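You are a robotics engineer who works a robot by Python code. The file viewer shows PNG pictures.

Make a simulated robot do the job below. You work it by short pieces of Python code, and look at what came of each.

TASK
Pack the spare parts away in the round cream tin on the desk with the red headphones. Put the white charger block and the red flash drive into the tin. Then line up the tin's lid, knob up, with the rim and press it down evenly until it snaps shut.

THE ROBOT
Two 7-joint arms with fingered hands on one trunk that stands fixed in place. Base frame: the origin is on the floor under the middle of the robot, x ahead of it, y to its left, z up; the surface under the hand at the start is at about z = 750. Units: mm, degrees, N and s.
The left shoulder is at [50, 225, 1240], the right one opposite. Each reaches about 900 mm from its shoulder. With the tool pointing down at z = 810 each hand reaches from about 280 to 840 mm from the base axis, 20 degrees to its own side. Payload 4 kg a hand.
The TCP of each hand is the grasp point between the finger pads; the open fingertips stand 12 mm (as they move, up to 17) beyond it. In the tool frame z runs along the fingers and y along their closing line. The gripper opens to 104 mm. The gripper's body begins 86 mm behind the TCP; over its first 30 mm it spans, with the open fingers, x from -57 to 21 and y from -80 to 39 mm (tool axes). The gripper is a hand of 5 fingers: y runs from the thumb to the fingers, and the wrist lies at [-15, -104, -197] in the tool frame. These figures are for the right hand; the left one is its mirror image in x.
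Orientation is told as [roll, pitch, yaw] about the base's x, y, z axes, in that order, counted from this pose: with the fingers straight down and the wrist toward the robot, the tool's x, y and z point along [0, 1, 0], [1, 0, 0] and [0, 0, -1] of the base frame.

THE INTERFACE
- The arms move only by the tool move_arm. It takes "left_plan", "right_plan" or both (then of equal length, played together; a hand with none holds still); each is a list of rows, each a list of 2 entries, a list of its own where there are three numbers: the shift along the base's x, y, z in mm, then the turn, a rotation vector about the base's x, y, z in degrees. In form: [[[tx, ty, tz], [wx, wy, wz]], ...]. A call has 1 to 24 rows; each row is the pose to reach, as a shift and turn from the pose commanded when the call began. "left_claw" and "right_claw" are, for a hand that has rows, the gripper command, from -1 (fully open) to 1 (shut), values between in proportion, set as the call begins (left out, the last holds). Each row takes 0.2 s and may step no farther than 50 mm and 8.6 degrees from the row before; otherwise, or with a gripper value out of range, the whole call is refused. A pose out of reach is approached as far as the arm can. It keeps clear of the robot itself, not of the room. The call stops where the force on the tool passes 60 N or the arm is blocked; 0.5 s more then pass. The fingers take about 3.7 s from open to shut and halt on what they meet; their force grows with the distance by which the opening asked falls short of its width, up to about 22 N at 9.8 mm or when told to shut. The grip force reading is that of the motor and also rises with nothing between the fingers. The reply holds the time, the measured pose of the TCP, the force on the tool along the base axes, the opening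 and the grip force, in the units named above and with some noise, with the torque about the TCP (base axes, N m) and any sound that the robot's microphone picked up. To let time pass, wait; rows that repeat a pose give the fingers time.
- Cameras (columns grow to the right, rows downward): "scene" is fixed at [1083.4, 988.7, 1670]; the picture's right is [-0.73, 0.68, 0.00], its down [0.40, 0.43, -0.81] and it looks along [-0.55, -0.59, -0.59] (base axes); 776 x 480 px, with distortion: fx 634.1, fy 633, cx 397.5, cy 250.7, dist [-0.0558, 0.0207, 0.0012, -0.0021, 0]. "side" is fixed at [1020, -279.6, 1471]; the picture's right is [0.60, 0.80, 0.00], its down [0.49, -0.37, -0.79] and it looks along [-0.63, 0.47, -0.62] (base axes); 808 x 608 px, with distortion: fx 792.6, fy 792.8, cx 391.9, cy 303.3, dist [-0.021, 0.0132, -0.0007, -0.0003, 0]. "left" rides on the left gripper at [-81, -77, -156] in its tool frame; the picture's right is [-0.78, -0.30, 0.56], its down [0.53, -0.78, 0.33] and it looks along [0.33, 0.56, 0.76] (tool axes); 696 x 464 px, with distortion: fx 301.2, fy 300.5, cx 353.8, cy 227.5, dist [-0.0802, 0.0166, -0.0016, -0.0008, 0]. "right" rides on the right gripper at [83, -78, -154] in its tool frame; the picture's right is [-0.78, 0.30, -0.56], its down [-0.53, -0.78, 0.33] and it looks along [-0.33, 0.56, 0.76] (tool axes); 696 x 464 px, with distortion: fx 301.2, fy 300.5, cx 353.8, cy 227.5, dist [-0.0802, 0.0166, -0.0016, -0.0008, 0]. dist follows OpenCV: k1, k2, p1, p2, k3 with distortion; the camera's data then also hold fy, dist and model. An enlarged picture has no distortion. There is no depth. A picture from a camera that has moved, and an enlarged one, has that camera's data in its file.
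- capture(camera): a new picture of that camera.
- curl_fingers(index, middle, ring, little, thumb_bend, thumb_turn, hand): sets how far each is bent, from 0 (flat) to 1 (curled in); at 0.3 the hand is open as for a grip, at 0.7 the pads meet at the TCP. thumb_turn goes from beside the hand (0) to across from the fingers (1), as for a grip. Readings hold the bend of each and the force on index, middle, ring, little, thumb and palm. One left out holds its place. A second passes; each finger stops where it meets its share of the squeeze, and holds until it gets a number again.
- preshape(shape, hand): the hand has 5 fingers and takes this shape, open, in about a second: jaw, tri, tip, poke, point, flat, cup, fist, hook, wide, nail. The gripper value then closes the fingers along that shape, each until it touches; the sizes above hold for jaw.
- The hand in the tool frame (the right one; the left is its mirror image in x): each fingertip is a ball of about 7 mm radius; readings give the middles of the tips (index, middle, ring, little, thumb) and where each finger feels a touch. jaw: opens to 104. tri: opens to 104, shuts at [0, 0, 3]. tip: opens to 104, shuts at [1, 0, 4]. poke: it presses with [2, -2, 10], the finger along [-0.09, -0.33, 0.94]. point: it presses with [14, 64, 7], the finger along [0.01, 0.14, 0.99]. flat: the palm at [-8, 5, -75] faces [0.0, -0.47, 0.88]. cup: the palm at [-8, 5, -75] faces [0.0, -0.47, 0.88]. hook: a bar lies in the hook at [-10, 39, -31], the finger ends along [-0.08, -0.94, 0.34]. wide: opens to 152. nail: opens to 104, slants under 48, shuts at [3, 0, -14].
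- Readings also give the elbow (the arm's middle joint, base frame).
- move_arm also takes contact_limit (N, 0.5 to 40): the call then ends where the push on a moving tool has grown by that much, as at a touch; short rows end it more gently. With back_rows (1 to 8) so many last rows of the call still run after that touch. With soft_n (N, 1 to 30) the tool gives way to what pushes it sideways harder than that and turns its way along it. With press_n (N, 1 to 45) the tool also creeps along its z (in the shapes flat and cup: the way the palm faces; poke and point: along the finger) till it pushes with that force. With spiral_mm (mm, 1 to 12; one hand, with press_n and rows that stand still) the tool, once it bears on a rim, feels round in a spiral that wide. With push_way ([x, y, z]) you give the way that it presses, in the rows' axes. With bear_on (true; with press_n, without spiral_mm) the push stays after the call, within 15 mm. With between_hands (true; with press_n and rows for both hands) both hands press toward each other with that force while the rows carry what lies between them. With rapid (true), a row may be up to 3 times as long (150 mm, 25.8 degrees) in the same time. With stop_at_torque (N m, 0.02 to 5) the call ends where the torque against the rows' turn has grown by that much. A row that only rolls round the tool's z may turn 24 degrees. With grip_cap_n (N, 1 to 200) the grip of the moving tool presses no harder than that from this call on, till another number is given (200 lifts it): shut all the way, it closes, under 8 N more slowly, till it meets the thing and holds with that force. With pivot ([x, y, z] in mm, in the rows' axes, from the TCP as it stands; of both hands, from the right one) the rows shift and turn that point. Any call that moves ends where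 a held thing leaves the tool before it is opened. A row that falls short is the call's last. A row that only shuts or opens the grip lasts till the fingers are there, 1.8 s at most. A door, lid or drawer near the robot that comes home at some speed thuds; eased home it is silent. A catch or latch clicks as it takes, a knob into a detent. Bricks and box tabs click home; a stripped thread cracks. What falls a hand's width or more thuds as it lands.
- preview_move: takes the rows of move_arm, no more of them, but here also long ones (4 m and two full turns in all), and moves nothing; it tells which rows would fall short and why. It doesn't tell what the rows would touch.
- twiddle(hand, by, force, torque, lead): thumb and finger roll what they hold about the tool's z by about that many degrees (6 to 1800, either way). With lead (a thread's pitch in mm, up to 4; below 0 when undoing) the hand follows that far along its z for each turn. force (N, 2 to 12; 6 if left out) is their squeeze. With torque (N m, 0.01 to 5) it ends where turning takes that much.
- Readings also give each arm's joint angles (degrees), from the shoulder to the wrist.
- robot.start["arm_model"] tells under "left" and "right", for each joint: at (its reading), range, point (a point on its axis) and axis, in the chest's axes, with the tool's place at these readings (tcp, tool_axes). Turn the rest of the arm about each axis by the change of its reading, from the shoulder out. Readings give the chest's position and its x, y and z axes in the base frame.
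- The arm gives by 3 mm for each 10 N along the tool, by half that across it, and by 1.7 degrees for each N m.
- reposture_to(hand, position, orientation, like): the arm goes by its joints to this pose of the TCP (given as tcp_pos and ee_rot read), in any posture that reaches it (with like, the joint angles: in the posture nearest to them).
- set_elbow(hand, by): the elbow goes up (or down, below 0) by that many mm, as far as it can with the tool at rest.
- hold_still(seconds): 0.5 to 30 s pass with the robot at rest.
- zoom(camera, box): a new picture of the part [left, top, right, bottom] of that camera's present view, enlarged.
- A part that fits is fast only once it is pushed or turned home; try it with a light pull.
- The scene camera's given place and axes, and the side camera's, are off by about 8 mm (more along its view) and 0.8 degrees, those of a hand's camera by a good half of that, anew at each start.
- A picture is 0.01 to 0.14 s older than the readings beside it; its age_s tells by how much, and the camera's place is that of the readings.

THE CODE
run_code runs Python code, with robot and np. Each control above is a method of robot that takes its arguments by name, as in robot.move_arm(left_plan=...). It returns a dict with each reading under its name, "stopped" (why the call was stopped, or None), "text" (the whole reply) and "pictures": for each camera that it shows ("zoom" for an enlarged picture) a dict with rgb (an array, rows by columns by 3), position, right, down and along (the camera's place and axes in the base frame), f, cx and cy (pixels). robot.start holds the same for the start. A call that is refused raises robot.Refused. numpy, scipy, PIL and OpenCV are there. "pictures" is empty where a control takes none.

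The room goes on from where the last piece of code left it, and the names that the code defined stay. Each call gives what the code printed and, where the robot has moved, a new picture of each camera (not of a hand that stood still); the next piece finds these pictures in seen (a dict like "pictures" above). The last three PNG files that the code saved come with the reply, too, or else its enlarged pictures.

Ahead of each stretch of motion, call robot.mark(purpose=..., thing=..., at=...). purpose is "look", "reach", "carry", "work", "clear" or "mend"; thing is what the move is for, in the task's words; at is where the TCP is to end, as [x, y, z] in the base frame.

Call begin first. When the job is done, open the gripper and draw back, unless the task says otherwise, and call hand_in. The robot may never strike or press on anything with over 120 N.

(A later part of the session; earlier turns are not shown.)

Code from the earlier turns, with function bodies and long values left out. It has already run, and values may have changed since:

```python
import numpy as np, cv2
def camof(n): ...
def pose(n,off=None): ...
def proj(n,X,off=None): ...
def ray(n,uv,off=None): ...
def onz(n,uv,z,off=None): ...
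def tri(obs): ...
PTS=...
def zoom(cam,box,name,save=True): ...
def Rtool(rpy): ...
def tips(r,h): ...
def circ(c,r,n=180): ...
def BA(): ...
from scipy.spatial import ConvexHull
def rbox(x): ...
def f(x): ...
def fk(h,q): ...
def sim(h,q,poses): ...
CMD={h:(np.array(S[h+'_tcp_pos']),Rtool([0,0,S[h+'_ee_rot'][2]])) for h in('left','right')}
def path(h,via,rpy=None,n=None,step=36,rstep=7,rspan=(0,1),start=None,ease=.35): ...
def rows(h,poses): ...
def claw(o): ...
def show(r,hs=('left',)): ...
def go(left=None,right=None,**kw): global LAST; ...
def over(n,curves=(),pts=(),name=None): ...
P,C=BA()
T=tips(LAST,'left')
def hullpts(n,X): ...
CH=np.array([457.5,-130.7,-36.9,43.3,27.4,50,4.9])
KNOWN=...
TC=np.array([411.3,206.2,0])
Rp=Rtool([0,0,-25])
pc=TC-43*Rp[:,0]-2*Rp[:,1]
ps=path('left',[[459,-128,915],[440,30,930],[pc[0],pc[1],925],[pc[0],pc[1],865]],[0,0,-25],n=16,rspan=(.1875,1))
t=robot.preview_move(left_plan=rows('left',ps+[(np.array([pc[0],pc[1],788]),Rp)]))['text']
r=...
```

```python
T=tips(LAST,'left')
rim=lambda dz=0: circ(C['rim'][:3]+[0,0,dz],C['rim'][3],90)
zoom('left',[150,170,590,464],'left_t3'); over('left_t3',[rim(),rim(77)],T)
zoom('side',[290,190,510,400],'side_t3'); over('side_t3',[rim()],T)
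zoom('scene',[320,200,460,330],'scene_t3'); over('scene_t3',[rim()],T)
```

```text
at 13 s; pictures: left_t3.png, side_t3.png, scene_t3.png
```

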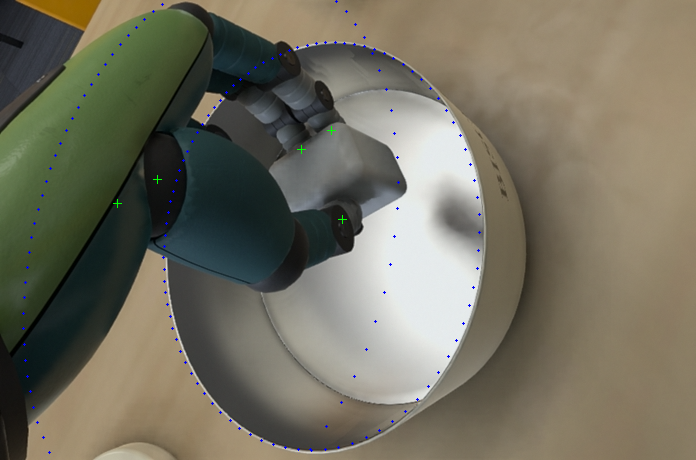

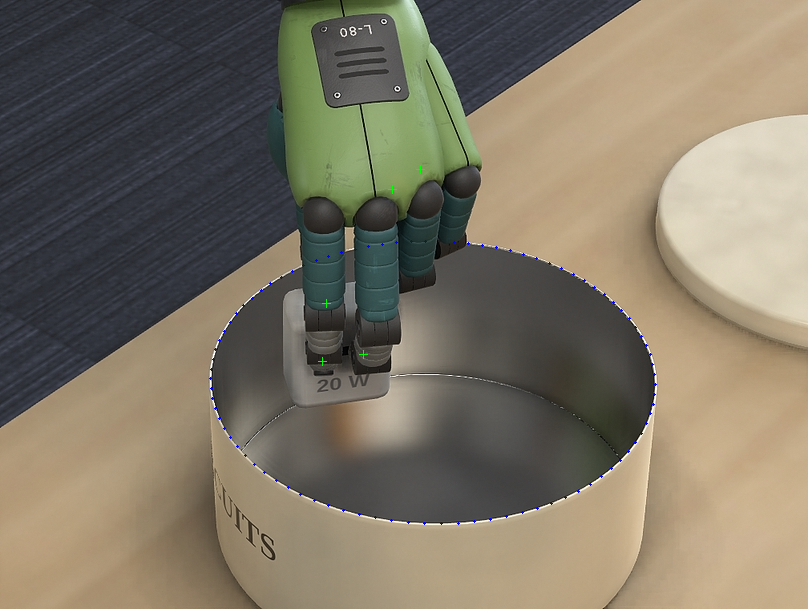

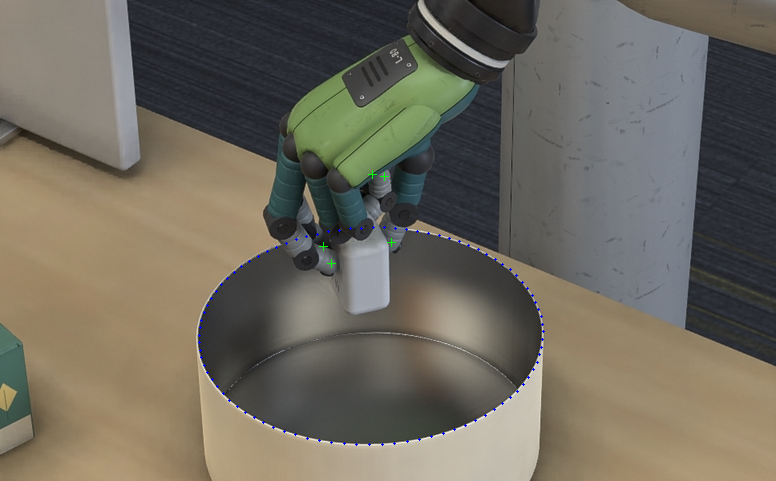

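```python
r=go(path('left',[[pc[0],pc[1],795]],n=4))
if not r['stopped']:
    r=go(path('left',[[pc[0],pc[1],785]],n=5,ease=0),contact_limit=2.5)
```

```text
stopped: None clock 14.2
  left_tcp_pos [392.6, 167.1, 792.3]
  left_ee_rot [-0.2, 0.2, -25.1]
  left_contact_force [-0.8, -0.4, -0.8]
  left_torque [0.01, 0.03, 0.0]
  left_opening 23.2
  left_gripper_force 11.8
  left_shape tri
  left_bend [0.63, 0.63, 1.0, 1.0, 0.59, 1.0]
  left_finger forces [5.7, 5.4, 0.0, 0.0, 11.1, 0.0]
  left_fingertips [[-8.9, 17.2, 4.0], [8.5, 17.0, 3.6], [24.6, -3.3, -65.1], [37.2, -6.5, -71.2], [0.1, -20.9, 3.5]]
  left_touch [[-9.5, 12.7, 4.1], [8.8, 12.4, 4.2], None, None, [-0.2, -16.4, 3.2]]
  left_joint angles [4.2, 47.1, -39.7, 123.9, 20.4, -59.2, 29.7]
  left_elbow [84.1, 472.9, 994.1]
  left joints allow a turn about the tool's z of [230.0, -110.0]
stopped: stopped in row 4 (left hand): the force on the tool changed by as much as was asked; the commanded pose now lies on the row's line, as far along as the tool got clock 15.5
  left_tcp_pos [390.3, 166.6, 792.2]
  left_ee_rot [-0.2, 0.1, -25.1]
  left_contact_force [-0.5, 0.3, 1.6]
  left_torque [-0.02, -0.02, 0.03]
  left_opening 21.2
  left_gripper_force 12.2
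  left_shape tri
  left_bend [0.63, 0.63, 1.0, 1.0, 0.6, 1.0]
  left_finger forces [5.6, 5.5, 0.1, 0.0, 11.3, 0.0]
  left_fingertips [[-7.5, 16.8, 4.2], [8.5, 17.0, 3.6], [24.6, -3.3, -65.1], [37.2, -6.5, -71.2], [0.1, -20.9, 3.5]]
  left_touch [[-8.0, 11.1, 3.8], [8.8, 12.1, 4.1], None, None, [-0.6, -16.4, 2.8]]
  left_joint angles [4.0, 47.0, -39.8, 123.7, 20.1, -59.0, 29.8]
  left_elbow [81.6, 473.9, 995.2]
  left joints allow a turn about the tool's z of [230.0, -110.0]
  stopped in row 4 (left hand) the force on the tool changed by as much as was asked; the commanded pose now lies on the row's line, as far along as the tool got
at 15 s; pictures: scene, left, side
```

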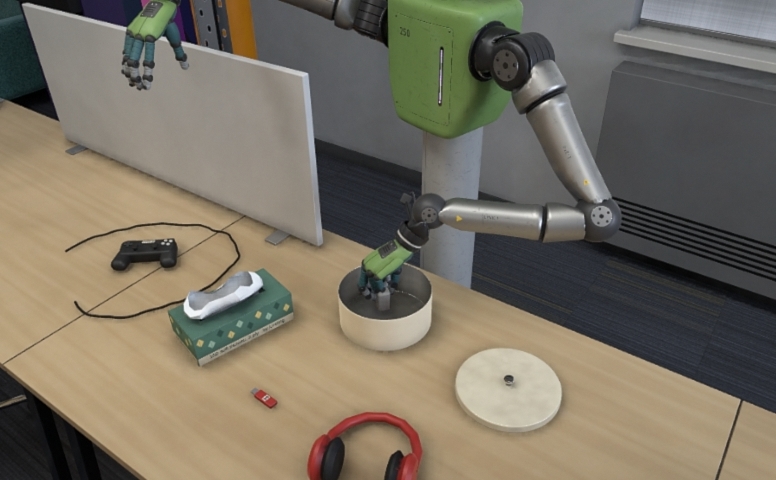

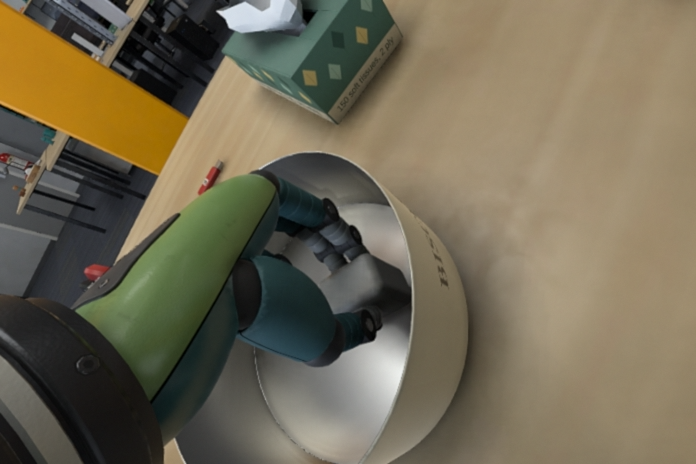

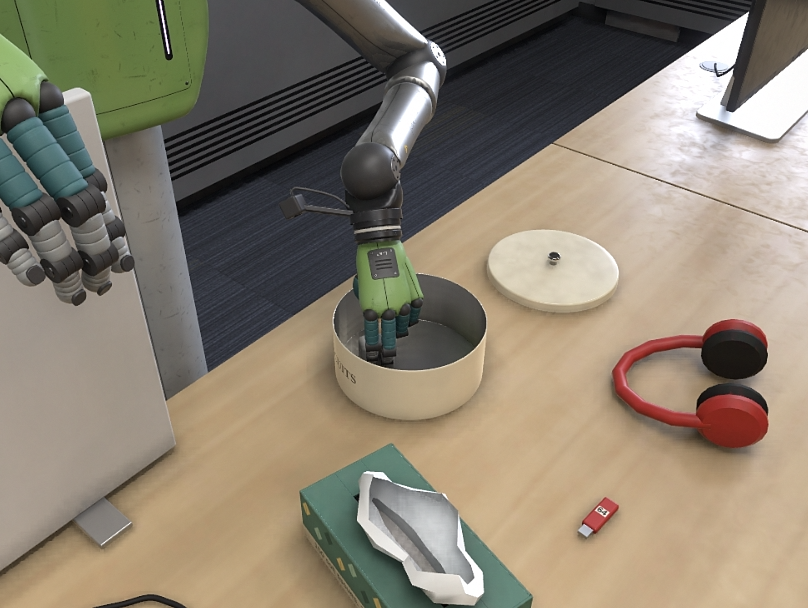

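```python
robot.mark(purpose='clear',thing='white charger block',at=[390,167,792])
r=go([CMD['left']],left_claw=claw(42))
if max(r['left_finger forces'])<0.6:
    FD=np.array([727.9,223.5,0]); p0=CMD['left'][0]
    ps=path('left',[[p0[0],p0[1],880],[p0[0]+15,p0[1]+3,915],[FD[0]-10,FD[1],915],[FD[0],FD[1]+3,825]],[0,0,8.0],n=15,rspan=(.27,1))
    for p,R in ps: print(p)
    t=robot.preview_move(left_plan=rows('left',ps+[(np.array([FD[0],FD[1],750]),ps[-1][1])]))['text']; print(t)
    if t.startswith('every row'):
        robot.mark(purpose='reach',thing='red flash drive',at=[728,226,825])
        r=go(ps)
        if not r['stopped']:
            LAST=robot.preshape(shape='nail',hand='left'); show(LAST)
```

```text
stopped: None clock 17.2
  left_tcp_pos [390.2, 166.8, 792.0]
  left_ee_rot [-0.2, 0.2, -25.1]
  left_contact_force [-0.2, 0.9, -1.1]
  left_mean force [0.12, 0.05, 0.45]
  left_torque [0.01, 0.01, 0.0]
  left_opening 41.4
  left_gripper_force 0.0
  left_shape tri
  left_bend [0.54, 0.54, 0.96, 0.96, 0.54, 1.0]
  left_finger forces [0.0, 0.0, 0.0, 0.1, 0.1, 0.0]
  left_fingertips [[-8.2, 27.8, 4.6], [8.6, 27.9, 4.8], [25.1, -8.2, -56.6], [37.1, -8.0, -62.7], [1.2, -29.6, 3.8]]
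  left_joint angles [4.0, 47.0, -39.8, 123.7, 20.2, -59.0, 29.7]
  left_elbow [81.6, 473.9, 995.2]
  left joints allow a turn about the tool's z of [230.0, -110.0]
[390.4 166.6 813.6]
[390.9 166.7 836.9]
[392.3 167.  863.6]
[396.7 167.9 894.5]
[427.2 173.3 908.6]
[466.3 180.1 912.6]
[508.4 187.4 914.4]
[551.4 194.8 915. ]
[593.5 202.1 914. ]
[632.5 208.9 909. ]
[666.5 214.9 899.4]
[693.6 219.7 884.8]
[712.4 223.2 866.2]
[723.2 225.4 845.8]
[727.9 226.5 825. ]
every row is in reach
left fingertips at the last pose, as now bent (base frame): [[757.0, 219.0, 746.0], [754.0, 237.0, 746.0], [717.0, 248.0, 807.0], [715.0, 259.0, 812.0], [699.0, 221.0, 747.0]]
stopped: None clock 20.7
  left_tcp_pos [728.1, 228.6, 826.1]
  left_ee_rot [0.2, 0.3, 7.6]
  left_contact_force [-0.3, 0.1, -0.7]
  left_torque [-0.01, 0.02, 0.04]
  left_opening 41.4
  left_gripper_force 0.1
  left_shape tri
  left_bend [0.54, 0.54, 0.95, 0.96, 0.54, 1.0]
  left_finger forces [0.0, 0.0, 0.0, 0.0, 0.1, 0.0]
  left_fingertips [[-8.2, 27.8, 4.6], [8.6, 27.9, 4.8], [25.4, -7.6, -55.0], [35.8, -8.5, -62.3], [1.2, -29.6, 3.8]]
  left_joint angles [46.9, 18.3, -36.7, 58.7, 19.5, -60.6, 30.7]
  left_elbow [307.2, 323.7, 1023.1]
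  left joints allow a turn about the tool's z of [60.0, -60.0]
stopped: None clock 21.6
  left_tcp_pos [727.9, 228.6, 826.0]
  left_ee_rot [0.2, 0.3, 7.6]
  left_contact_force [-0.7, -0.3, -1.8]
  left_torque [0.0, -0.03, 0.02]
  left_opening 96.5
  left_gripper_force 0.0
  left_shape nail
  left_bend [0.32, 0.91, 0.95, 0.96, 0.3, 0.97]
  left_finger forces [0.0, 0.0, 0.0, 0.0, 0.0, 0.0]
  left_fingertips [[0.4, 58.3, 2.3], [9.3, -2.7, -43.8], [25.4, -7.6, -55.0], [35.8, -8.5, -62.3], [-0.2, -59.7, 1.5]]
  left_joint angles [46.8, 18.3, -36.7, 58.8, 19.5, -60.6, 30.8]
  left_elbow [307.2, 323.7, 1023.1]
at 22 s; pictures: scene, left, side
```

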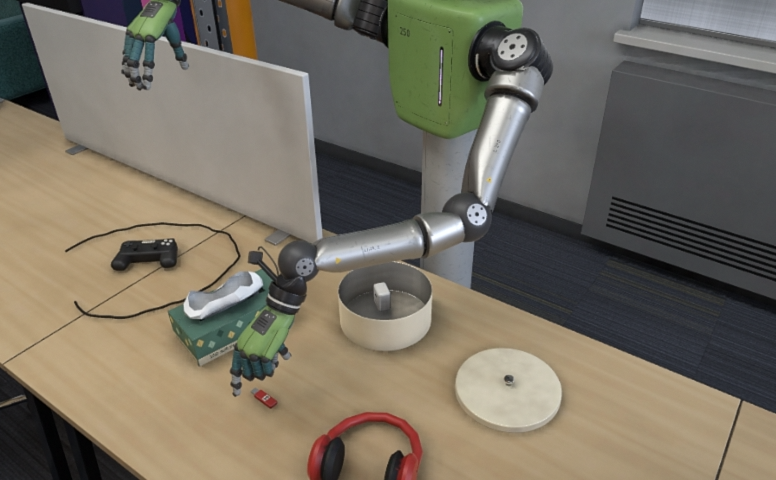

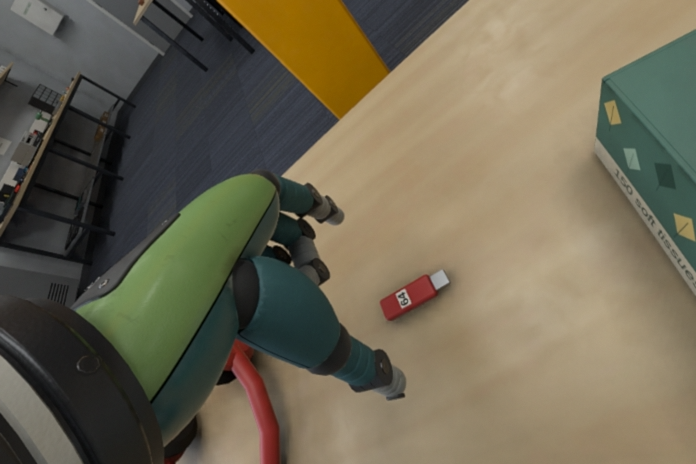

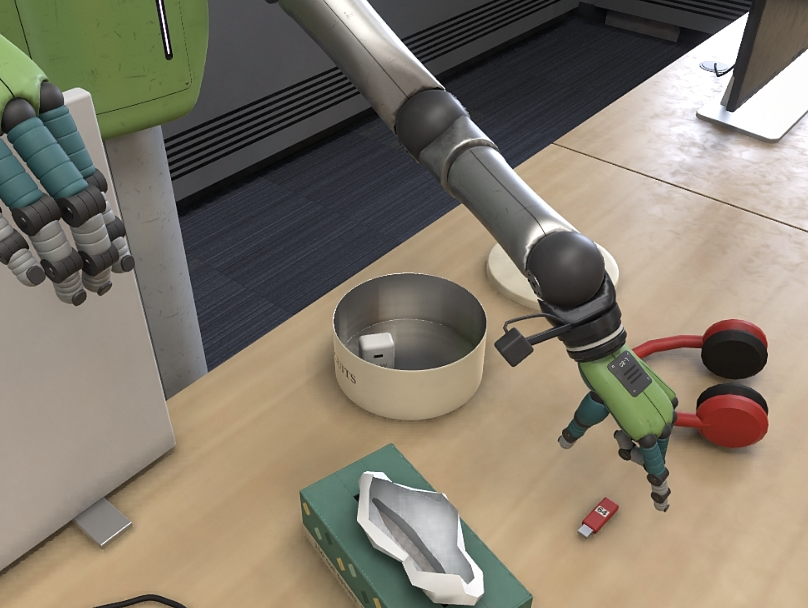

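```python
T=tips(LAST,'left'); fdp=[P[k] for k in ('TL','TR','BR','BL','PL','PR')]
zoom('left',[355,255,475,335],'left_fd4'); over('left_fd4',pts=fdp)
zoom('side',[530,410,710,545],'side_fd4'); over('side_fd4',pts=list(T))
zoom('scene',[205,335,325,415],'scene_fd4'); over('scene_fd4',pts=list(T))
```

```text
at 25 s; pictures: left_fd4.png, side_fd4.png, scene_fd4.png
```

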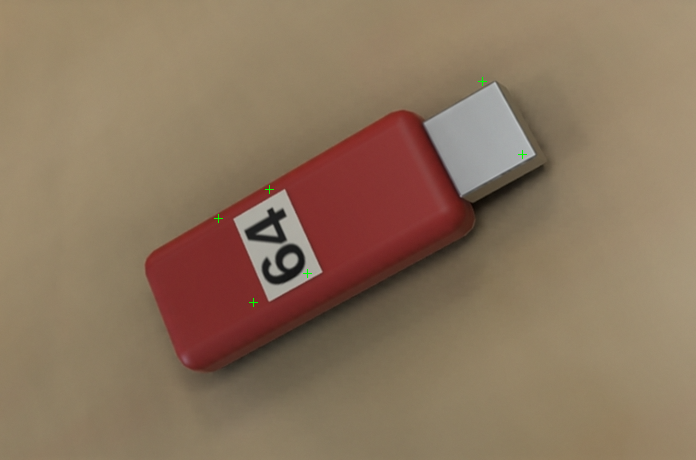

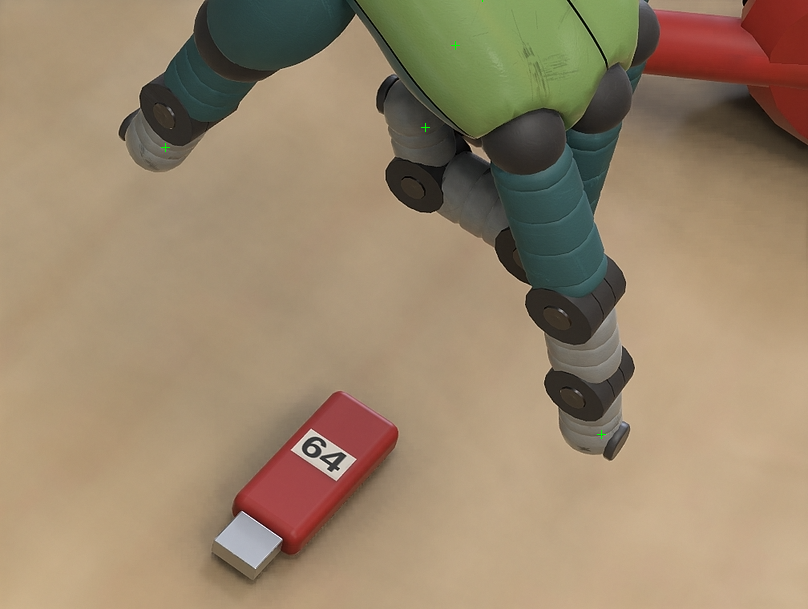

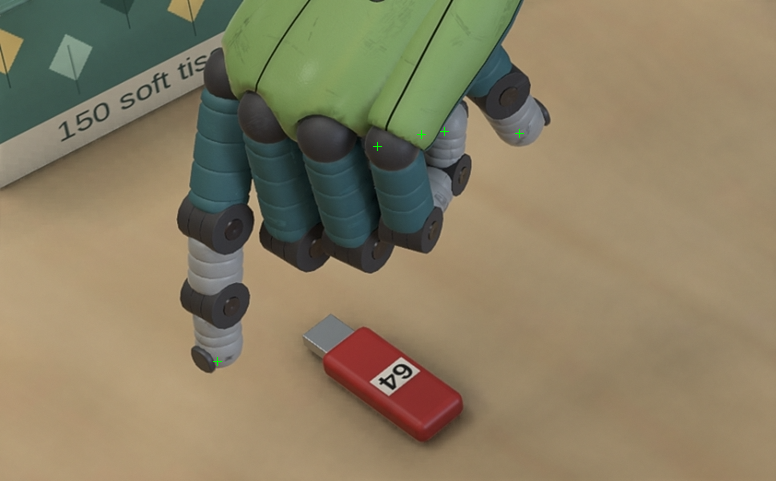

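```python
for k,uv in dict(TL=(269,301),TR=(233,219),BR=(285,189),BL=(322,272),PL=(535,155),PR=(497,82)).items(): PTS[k]['left_fd4']=uv
KNOWN+=[('side_fd4',(157,141),T[4]),('side_fd4',(590,424),T[0]),('scene_fd4',(218,345),T[0]),('scene_fd4',(520,122),T[4])][:0]
r=robot.capture(camera='left'); print({k:v for k,v in r.items() if k.startswith('left')})
P,C=BA()
lab=np.mean([P[k] for k in('TL','TR','BR','BL')],0); pl_=(P['PL']+P['PR'])/2; u=(pl_-lab)[:2]; u/=np.linalg.norm(u); print(lab,u,np.degrees(np.arctan2(u[0],-u[1])))
print('left cam only',onz('left_fd4',[(277,245)],lab[2]), onz('left_fd4',[(165,310),(440,160)],lab[2]-2))
```

```text
{}
rms 0.5752086837349017 max 3.3429928496439016
scene [0.8, -1.66, 7.27, 0.35, -0.69, 0.09]
side [-4.03, -2.33, 1.81, -0.27, 0.19, 0.03]
left [-0.19, -0.22, 2.81, 0.02, 0.04, -0.04]
right [6.11, -1.1, 6.72, 0.03, 0.11, -0.16]
{'TL': array([720.4, 228.7, 762. ]), 'TR': array([733.1, 230.5, 761.9]), 'BR': array([734.3, 221.7, 762.1]), 'BL': array([721.6, 219.9, 761.9]), 'PL': array([727.1, 187.2, 759.5]), 'PR': array([738.3, 188.7, 759.4]), 'knob': array([376.3, 513.4, 785.7]), 'A': array([556.1,  68.4, 824. ]), 'B': array([551.1, -44.8, 823.7]), 'C': array([775.8,  59.3, 824.5]), 'D': array([772.1, -54.4, 823.8])}
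{'rim': array([411.6, 205.8, 837.1,  96.6]), 'tinbot': array([411.5, 205.9, 752.8,  96.6]), 'lidbot': array([376.3, 513.4, 752.1,  98.9])}
[727.3 225.2 762. ] [ 0.1 -1. ] 8.235574561294403
left cam only [[727.2 224.5 762. ]] [[724.7 244.7 760. ]
 [730.7 199.1 760. ]]
at 27 s; pictures: none, as the robot has not moved
```

```python
robot.mark(purpose='reach',thing='red flash drive',at=[728,222,767])
r=go(path('left',[[728,220.5,800],[728,220.5,767]],n=9),left_claw=claw(30))
T=tips(r,'left'); print(T)
zoom('left',[280,200,460,350],'left_fd5'); over('left_fd5',pts=list(T))
zoom('side',[540,450,680,555],'side_fd5'); over('side_fd5',pts=list(T))
zoom('scene',[205,345,325,425],'scene_fd5'); over('scene_fd5',pts=list(T))
```

```text
stopped: None clock 28.8
  left_tcp_pos [727.8, 220.6, 767.0]
  left_ee_rot [0.2, 0.3, 7.6]
  left_contact_force [0.8, 0.3, -0.1]
  left_torque [-0.03, 0.02, -0.02]
  left_opening 30.4
  left_gripper_force 0.1
  left_shape nail
  left_bend [0.7, 0.93, 0.95, 0.96, 0.5, 1.0]
  left_finger forces [0.0, 0.1, 0.0, 0.0, 0.1, 0.1]
  left_fingertips [[-1.8, 21.7, -13.6], [8.5, -4.2, -47.2], [25.4, -7.6, -55.0], [36.5, -8.1, -61.8], [-2.0, -23.1, -15.4]]
  left_joint angles [45.8, 14.6, -37.5, 48.7, 17.1, -51.6, 30.9]
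  left_elbow [305.1, 300.5, 1013.0]
  left joints allow a turn about the tool's z of [50.0, -50.0]
[[749.6 221.6 780.5]
 [722.8 228.3 814.3]
 [717.2 244.6 822.1]
 [715.3 255.5 829. ]
 [705.3 215.5 782.5]]
at 29 s; pictures: scene, left, side, left_fd5.png, side_fd5.png, scene_fd5.png
```

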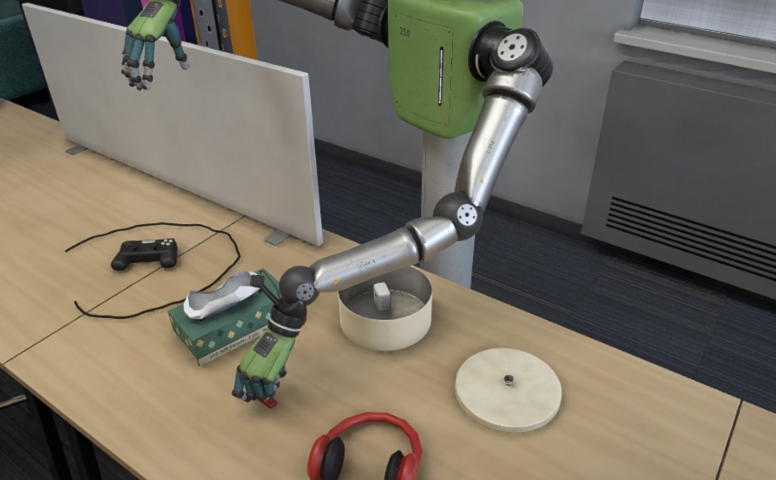

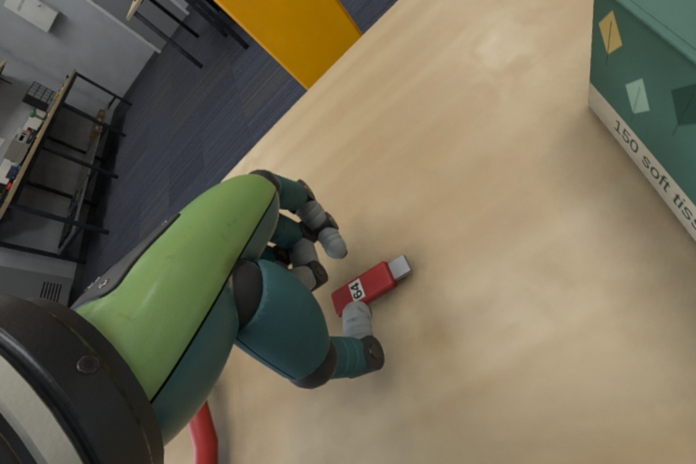

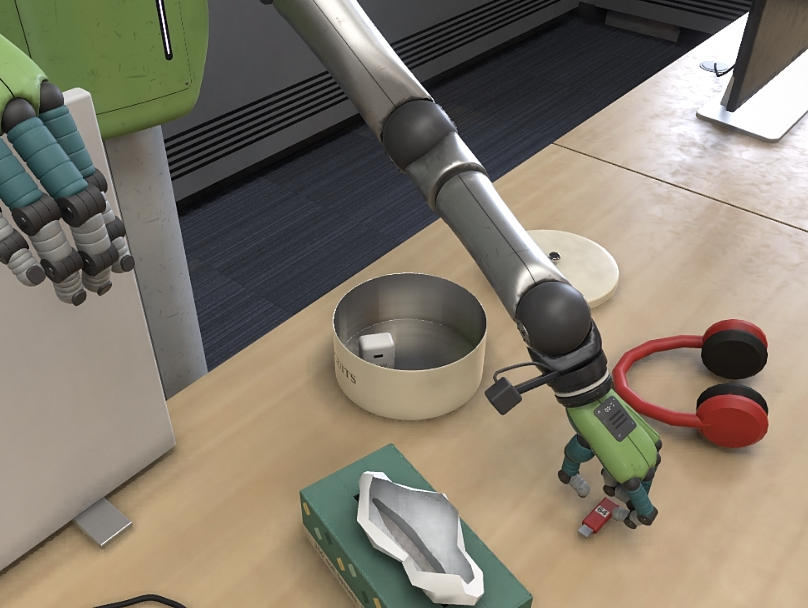

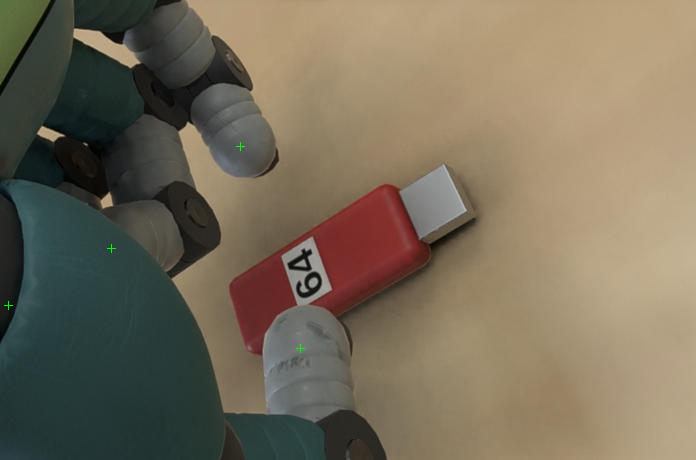

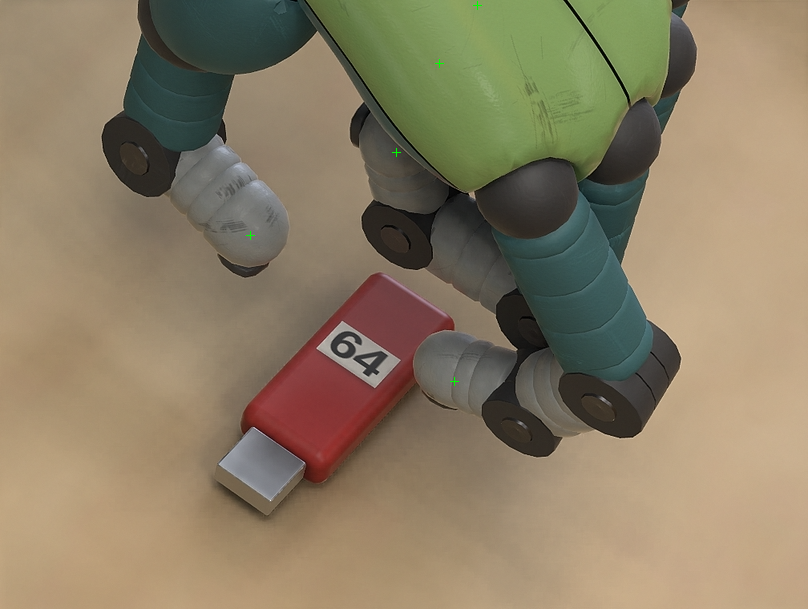

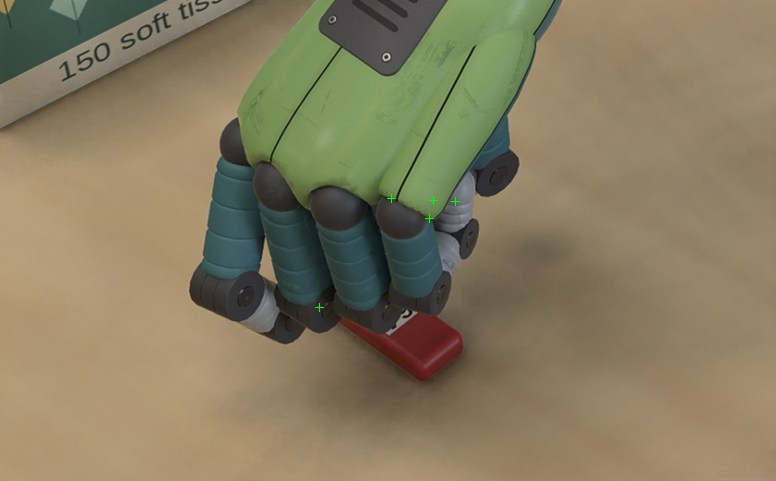

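```python
robot.mark(purpose='reach',thing='red flash drive',at=[728,221.5,746])
r=go(path('left',[[728.4,221.5,750]],n=3))
r=go([CMD['left']]*2,press_n=3)
print(r['text'][-400:])
```

```text
stopped: None clock 29.7
  left_tcp_pos [727.4, 223.2, 749.0]
  left_ee_rot [0.2, 0.4, 7.6]
  left_contact_force [0.1, -0.4, 0.4]
  left_torque [0.0, 0.0, 0.04]
  left_opening 30.4
  left_gripper_force 0.0
  left_shape nail
  left_bend [0.7, 0.93, 0.95, 0.96, 0.5, 1.0]
  left_finger forces [0.1, 0.1, 0.0, 0.1, 0.0, 0.0]
  left_fingertips [[-1.8, 21.7, -13.6], [8.5, -4.2, -47.2], [25.4, -7.6, -55.0], [36.5, -8.1, -61.8], [-2.0, -23.1, -15.4]]
  left_joint angles [45.7, 13.6, -37.5, 45.4, 16.8, -48.7, 30.6]
  left_elbow [310.5, 293.3, 1011.8]
  left joints allow a turn about the tool's z of [40.0, -50.0]
stopped: None clock 30.5
  left_tcp_pos [726.0, 222.4, 748.1]
  left_ee_rot [0.2, 0.3, 7.6]
  left_contact_force [-1.2, -1.1, 0.7]
  left_mean force [0.18, -0.2, -0.11]
  left_torque [-0.02, 0.0, 0.0]
  left_opening 30.4
  left_gripper_force 0.1
  left_shape nail
  left_bend [0.7, 0.93, 0.95, 0.96, 0.5, 1.0]
  left_finger forces [0.1, 0.1, 0.1, 0.0, 0.0, 0.0]
  left_fingertips [[-1.8, 21.7, -13.6], [8.5, -4.2, -47.2], [25.4, -7.6, -55.0], [36.5, -8.1, -61.8], [-2.0, -23.1, -15.4]]
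  left_joint angles [45.7, 13.4, -37.6, 44.8, 16.7, -48.1, 30.6]
  left_elbow [304.3, 292.8, 1010.6]
  left joints allow a turn about the tool's z of [40.0, -50.0]
 0.0, 0.1, 0.1]
right_fingertips: [[5.7, 58.0, 3.2], [-10.7, 58.9, 3.6], [-27.8, 58.9, -0.1], [-42.6, 57.1, -18.7], [0.0, -58.7, 2.1]]
right_joint angles: [116.6, 49.1, -96.4, 90.5, 95.6, -68.5, 19.7]
right_elbow: [265.8, -479.8, 1348.0]
left joints allow a turn about the tool's z of: [40.0, -50.0]
chest position: [-0.2, -0.5, 1239.4]
chest axes: [[1.0, 0.0, 0.0], [0.0, 1.0, 0.0], [0.0, 0.0, 1.0]]
at 31 s; pictures: scene, left, side
```

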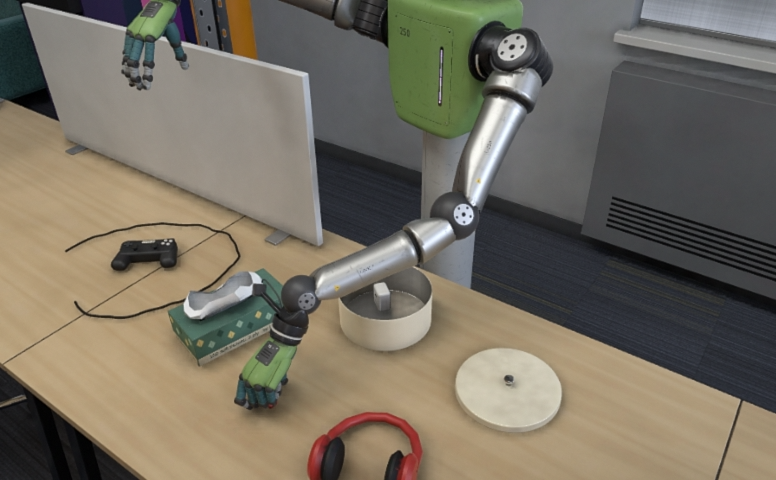

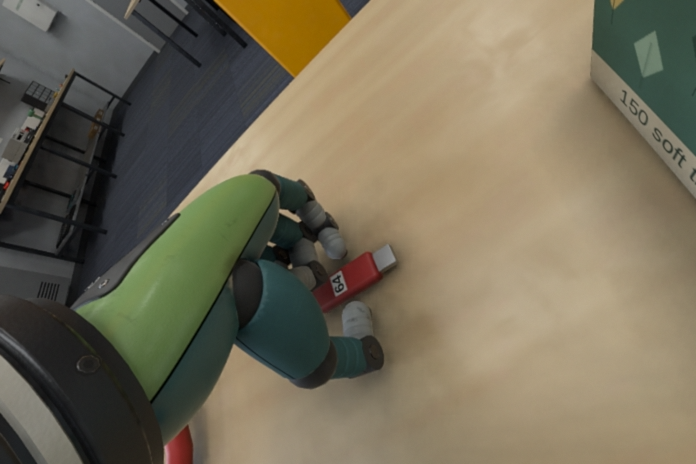

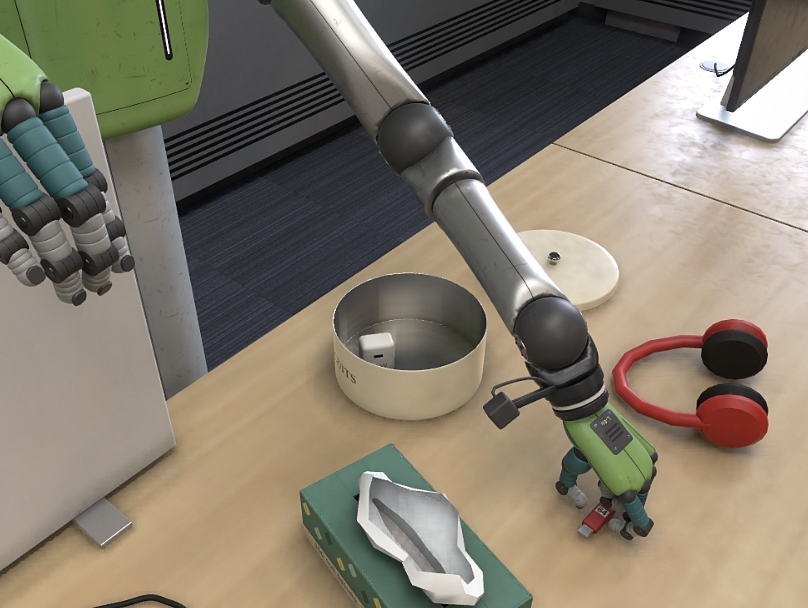

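```python
p,R=CMD['left']
r=go([(p+[2,0,-1.5],R)]*6,press_n=3)
T=tips(r,'left'); print(T)
zoom('left',[280,200,460,350],'left_fd6')
zoom('side',[540,460,680,565],'side_fd6')
```

```text
stopped: None clock 31.9
  left_tcp_pos [730.0, 222.3, 741.6]
  left_ee_rot [0.2, 0.2, 7.6]
  left_contact_force [1.0, 0.8, 3.6]
  left_mean force [-0.09, 0.39, 1.56]
  left_torque [-0.03, 0.0, 0.01]
  left_opening 30.6
  left_gripper_force 0.1
  left_shape nail
  left_bend [0.71, 0.93, 0.95, 0.96, 0.5, 1.0]
  left_finger forces [2.4, 0.1, 0.1, 0.1, 1.2, 0.1]
  left_fingertips [[-1.8, 21.7, -13.6], [8.5, -4.2, -47.2], [25.4, -7.6, -55.0], [36.5, -8.1, -61.8], [-2.0, -23.1, -15.4]]
  left_touch [[-5.2, 18.4, -6.7], None, None, None, [-1.9, -23.3, -7.4]]
  left_joint angles [46.2, 12.7, -37.5, 42.5, 16.6, -46.7, 30.2]
  left_elbow [309.4, 288.1, 1011.0]
  left joints allow a turn about the tool's z of [40.0, -40.0]
[[751.8 223.3 755.1]
 [724.9 230.  788.8]
 [719.3 246.3 796.7]
 [717.4 257.2 803.6]
 [707.4 217.2 757.1]]
at 32 s; pictures: scene, left, side, left_fd6.png, side_fd6.png
```

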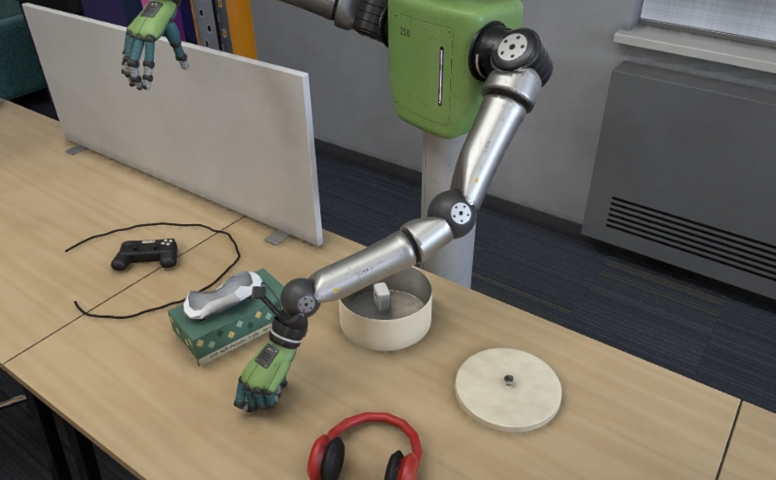

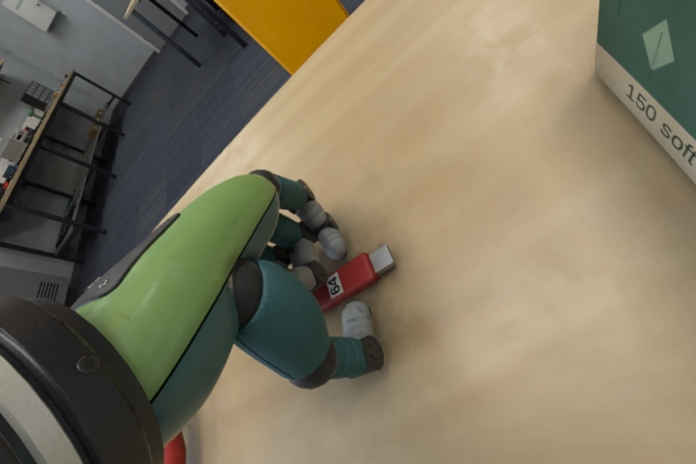

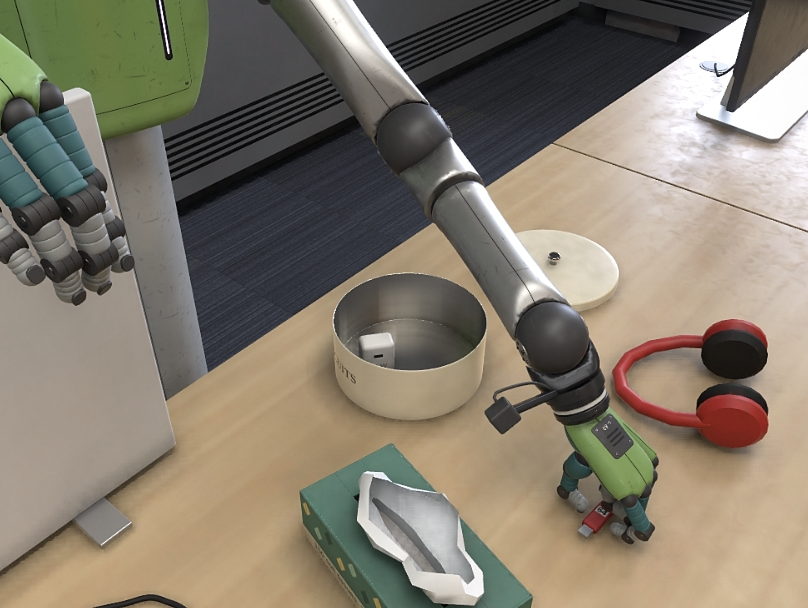

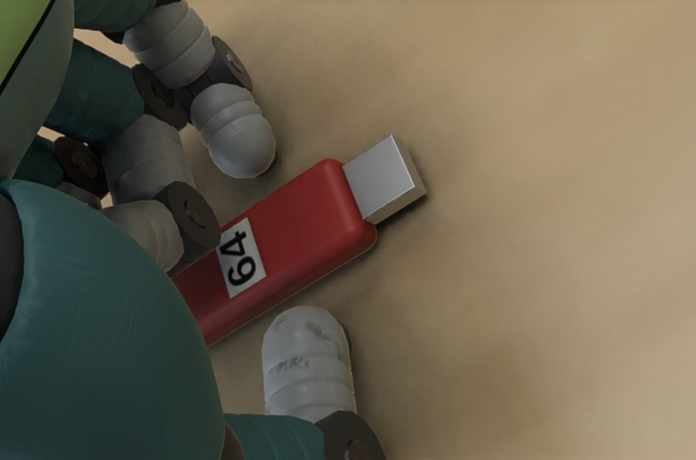

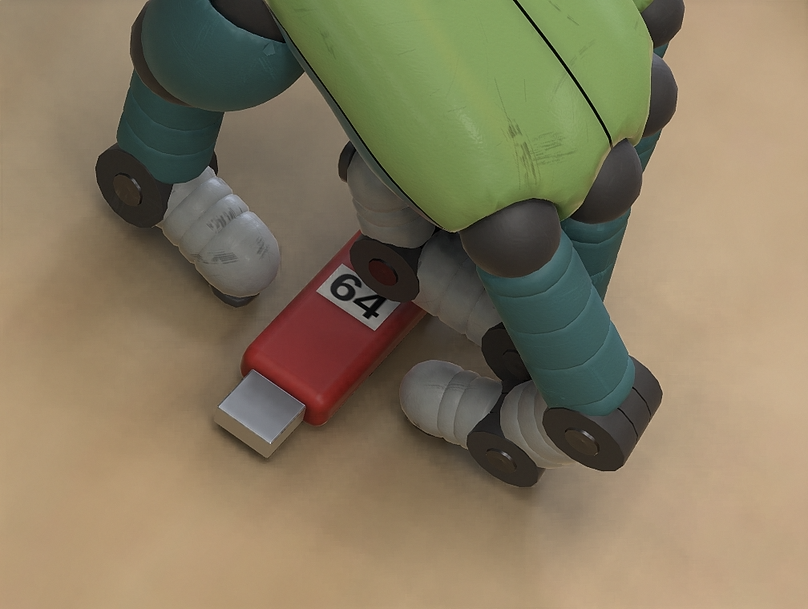

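```python
r=go([CMD['left']],left_claw=1,grip_cap_n=5,press_n=3)
ff=r['left_finger forces']
if r['left_gripper_force']>3.5 and 11<r['left_opening']<21:
    p,R=CMD['left']; FDG=p.copy()
    robot.mark(purpose='carry',thing='red flash drive',at=[415,228,748])
    r=go(path('left',[p+[0,0,32]],n=4,ease=0))
zoom('left',[280,200,460,350],'left_fd7')
zoom('side',[540,440,680,545],'side_fd7')
```

```text
stopped: None clock 33.4
  left_tcp_pos [730.1, 222.5, 741.7]
  left_ee_rot [0.1, 0.0, 7.8]
  left_contact_force [0.2, 0.9, 3.3]
  left_torque [-0.02, -0.03, 0.0]
  left_opening 15.0
  left_gripper_force 5.3
  left_shape nail
  left_bend [0.73, 0.96, 0.98, 0.99, 0.5, 1.0]
  left_finger forces [7.7, 0.0, 0.1, 0.0, 5.2, 0.0]
  left_fingertips [[-3.5, 14.0, -14.4], [8.3, -4.4, -51.8], [24.8, -6.8, -59.4], [35.8, -8.5, -65.3], [-3.2, -16.1, -15.1]]
  left_touch [[-4.0, 11.6, -9.9], None, None, None, [-2.0, -10.0, -13.3]]
  left_joint angles [46.2, 12.7, -37.5, 42.6, 16.6, -46.6, 30.2]
  left_elbow [309.4, 288.1, 1011.0]
  left joints allow a turn about the tool's z of [40.0, -40.0]
stopped: None clock 34.7
  left_tcp_pos [729.0, 220.1, 773.8]
  left_ee_rot [0.1, 0.2, 7.7]
  left_contact_force [0.0, 0.8, -0.6]
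  left_torque [0.01, 0.0, 0.01]
  left_opening 14.4
  left_gripper_force 5.2
  left_shape nail
  left_bend [0.73, 1.0, 1.0, 1.0, 0.5, 1.0]
  left_finger forces [4.6, 0.1, 0.0, 0.0, 4.6, 0.0]
  left_fingertips [[-3.8, 13.2, -12.5], [8.4, -2.5, -57.7], [25.7, -5.1, -64.2], [37.1, -5.8, -68.9], [-1.9, -16.2, -15.3]]
  left_touch [[-1.8, 9.1, -11.8], None, None, None, [-1.3, -10.1, -13.2]]
  left_joint angles [45.9, 14.6, -36.9, 49.6, 16.9, -52.6, 30.6]
  left_elbow [306.4, 304.2, 1012.2]
  left joints allow a turn about the tool's z of [50.0, -50.0]
at 35 s; pictures: scene, left, side, left_fd7.png, side_fd7.png
```

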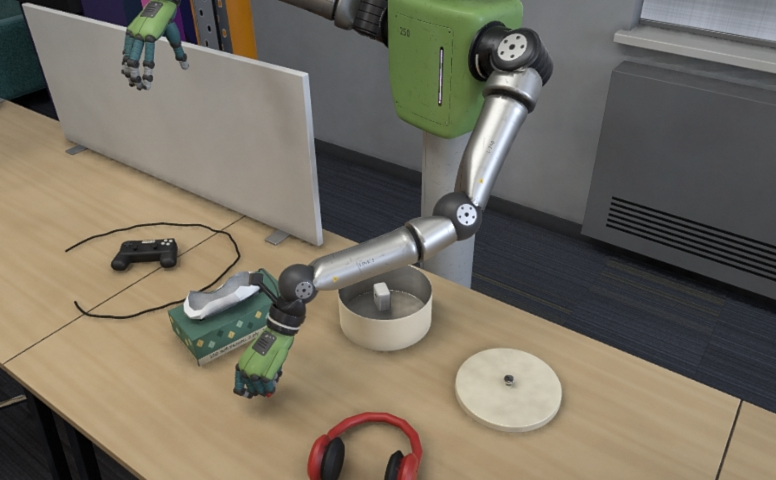

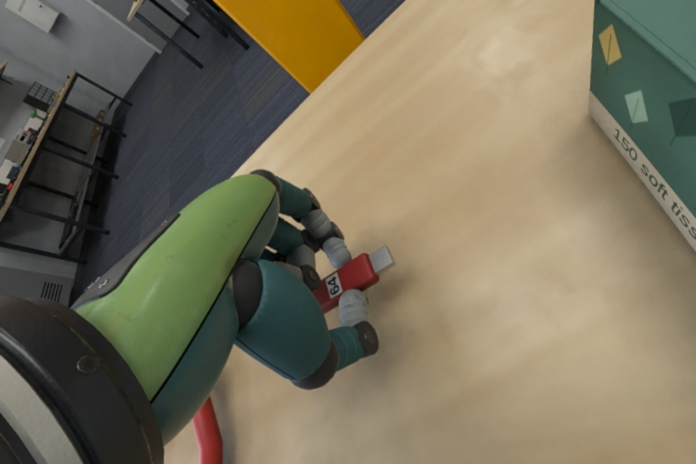

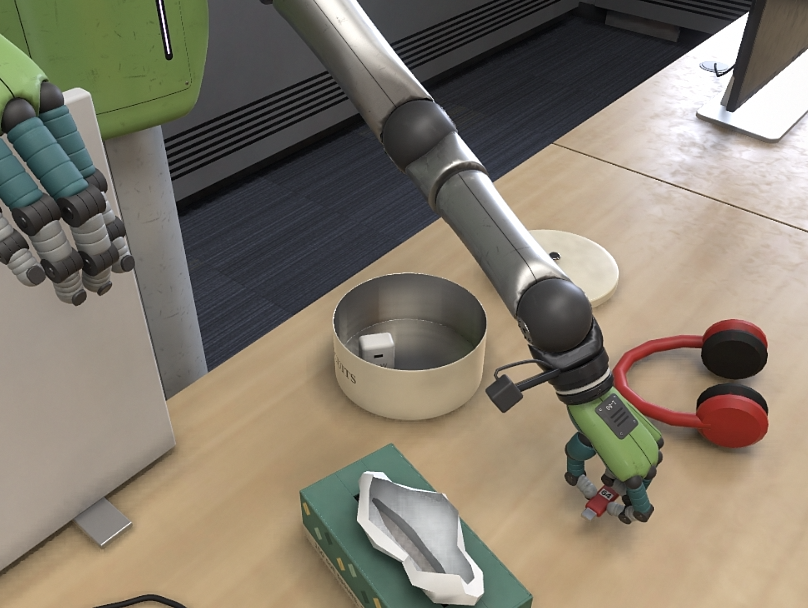

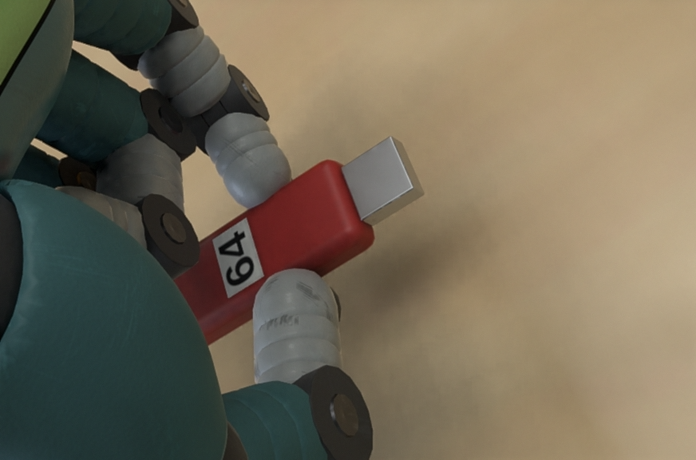

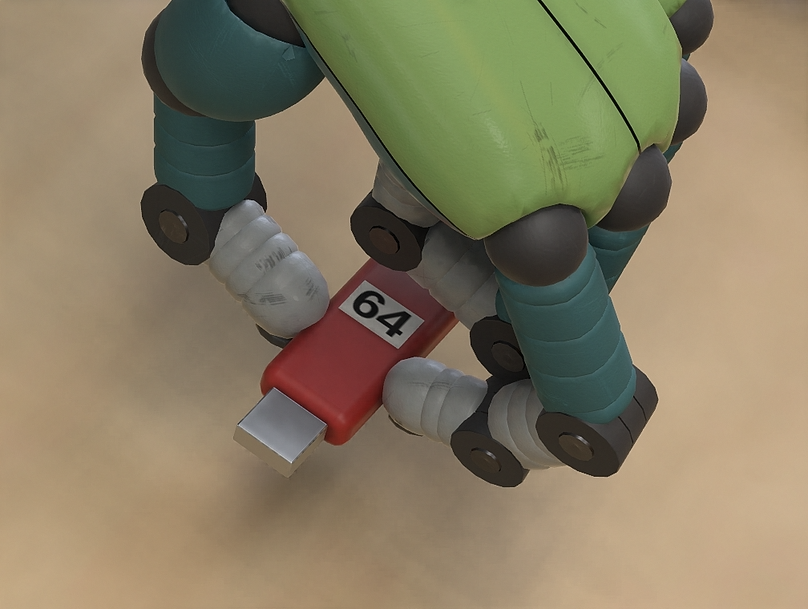

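```python
pd=TC+22*Rp[:,0]-2*Rp[:,1]; print(pd)
p=CMD['left'][0]
ps=path('left',[[p[0]-5,p[1],870],[560,224,885],[pd[0],pd[1],885],[pd[0],pd[1],820],[pd[0],pd[1],775]],[0,0,-15],n=16)
for q,R in ps: print(q)
t=robot.preview_move(left_plan=rows('left',ps+[(np.array([pd[0],pd[1],742]),ps[-1][1])]))['text']; print(t)
if t.startswith('every row'):
    robot.mark(purpose='carry',thing='red flash drive',at=[float(pd[0]),float(pd[1]),746])
    r=go(ps)
    zoom('left',[150,130,590,424],'left_t8')
    zoom('side',[300,240,520,405],'side_t8'); over('side_t8',[rim(30)])
    zoom('scene',[320,220,460,330],'scene_t8'); over('scene_t8',[rim(30)])
```

```text
[418.8 227.    0. ]
[728.2 222.5 792.9]
[723.7 222.5 813.2]
[714.6 222.6 834.9]
[697.6 222.8 856. ]
[670.8 223.  871.6]
[636.6 223.3 878. ]
[599.  223.7 881. ]
[559.9 224.2 883.3]
[520.7 224.9 884.6]
[483.  225.6 884.9]
[448.4 226.4 881. ]
[422.2 226.9 865.3]
[418.8 227.  838.7]
[418.8 227.  815.1]
[418.8 227.  794.3]
[418.8 227.  775. ]
every row is in reach
left fingertips at the last pose, as now bent (base frame): [[431.0, 220.0, 755.0], [417.0, 236.0, 799.0], [420.0, 252.0, 806.0], [422.0, 264.0, 811.0], [402.0, 229.0, 757.0]]
stopped: None clock 38.3
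  left_tcp_pos [416.5, 226.9, 772.9]
  left_ee_rot [0.2, 0.3, -14.8]
  left_contact_force [0.0, -0.2, -0.1]
  left_torque [0.0, -0.01, -0.01]
  left_opening 13.9
  left_gripper_force 4.6
  left_shape nail
  left_bend [0.73, 1.0, 1.0, 1.0, 0.5, 1.0]
  left_finger forces [5.2, 0.0, 0.0, 0.0, 5.2, 0.0]
  left_fingertips [[-3.8, 13.2, -12.5], [8.4, -2.5, -57.7], [25.7, -5.1, -64.2], [37.1, -5.8, -68.9], [-1.9, -16.2, -15.3]]
  left_touch [[-2.4, 8.5, -11.0], None, None, None, [-1.2, -9.7, -13.3]]
  left_joint angles [0.1, 48.1, -32.6, 118.2, 19.4, -56.0, 33.5]
  left_elbow [66.2, 477.7, 997.6]
  left joints allow a turn about the tool's z of [220.0, -110.0]
at 38 s; pictures: scene, left, side, left_t8.png, side_t8.png, scene_t8.png
```

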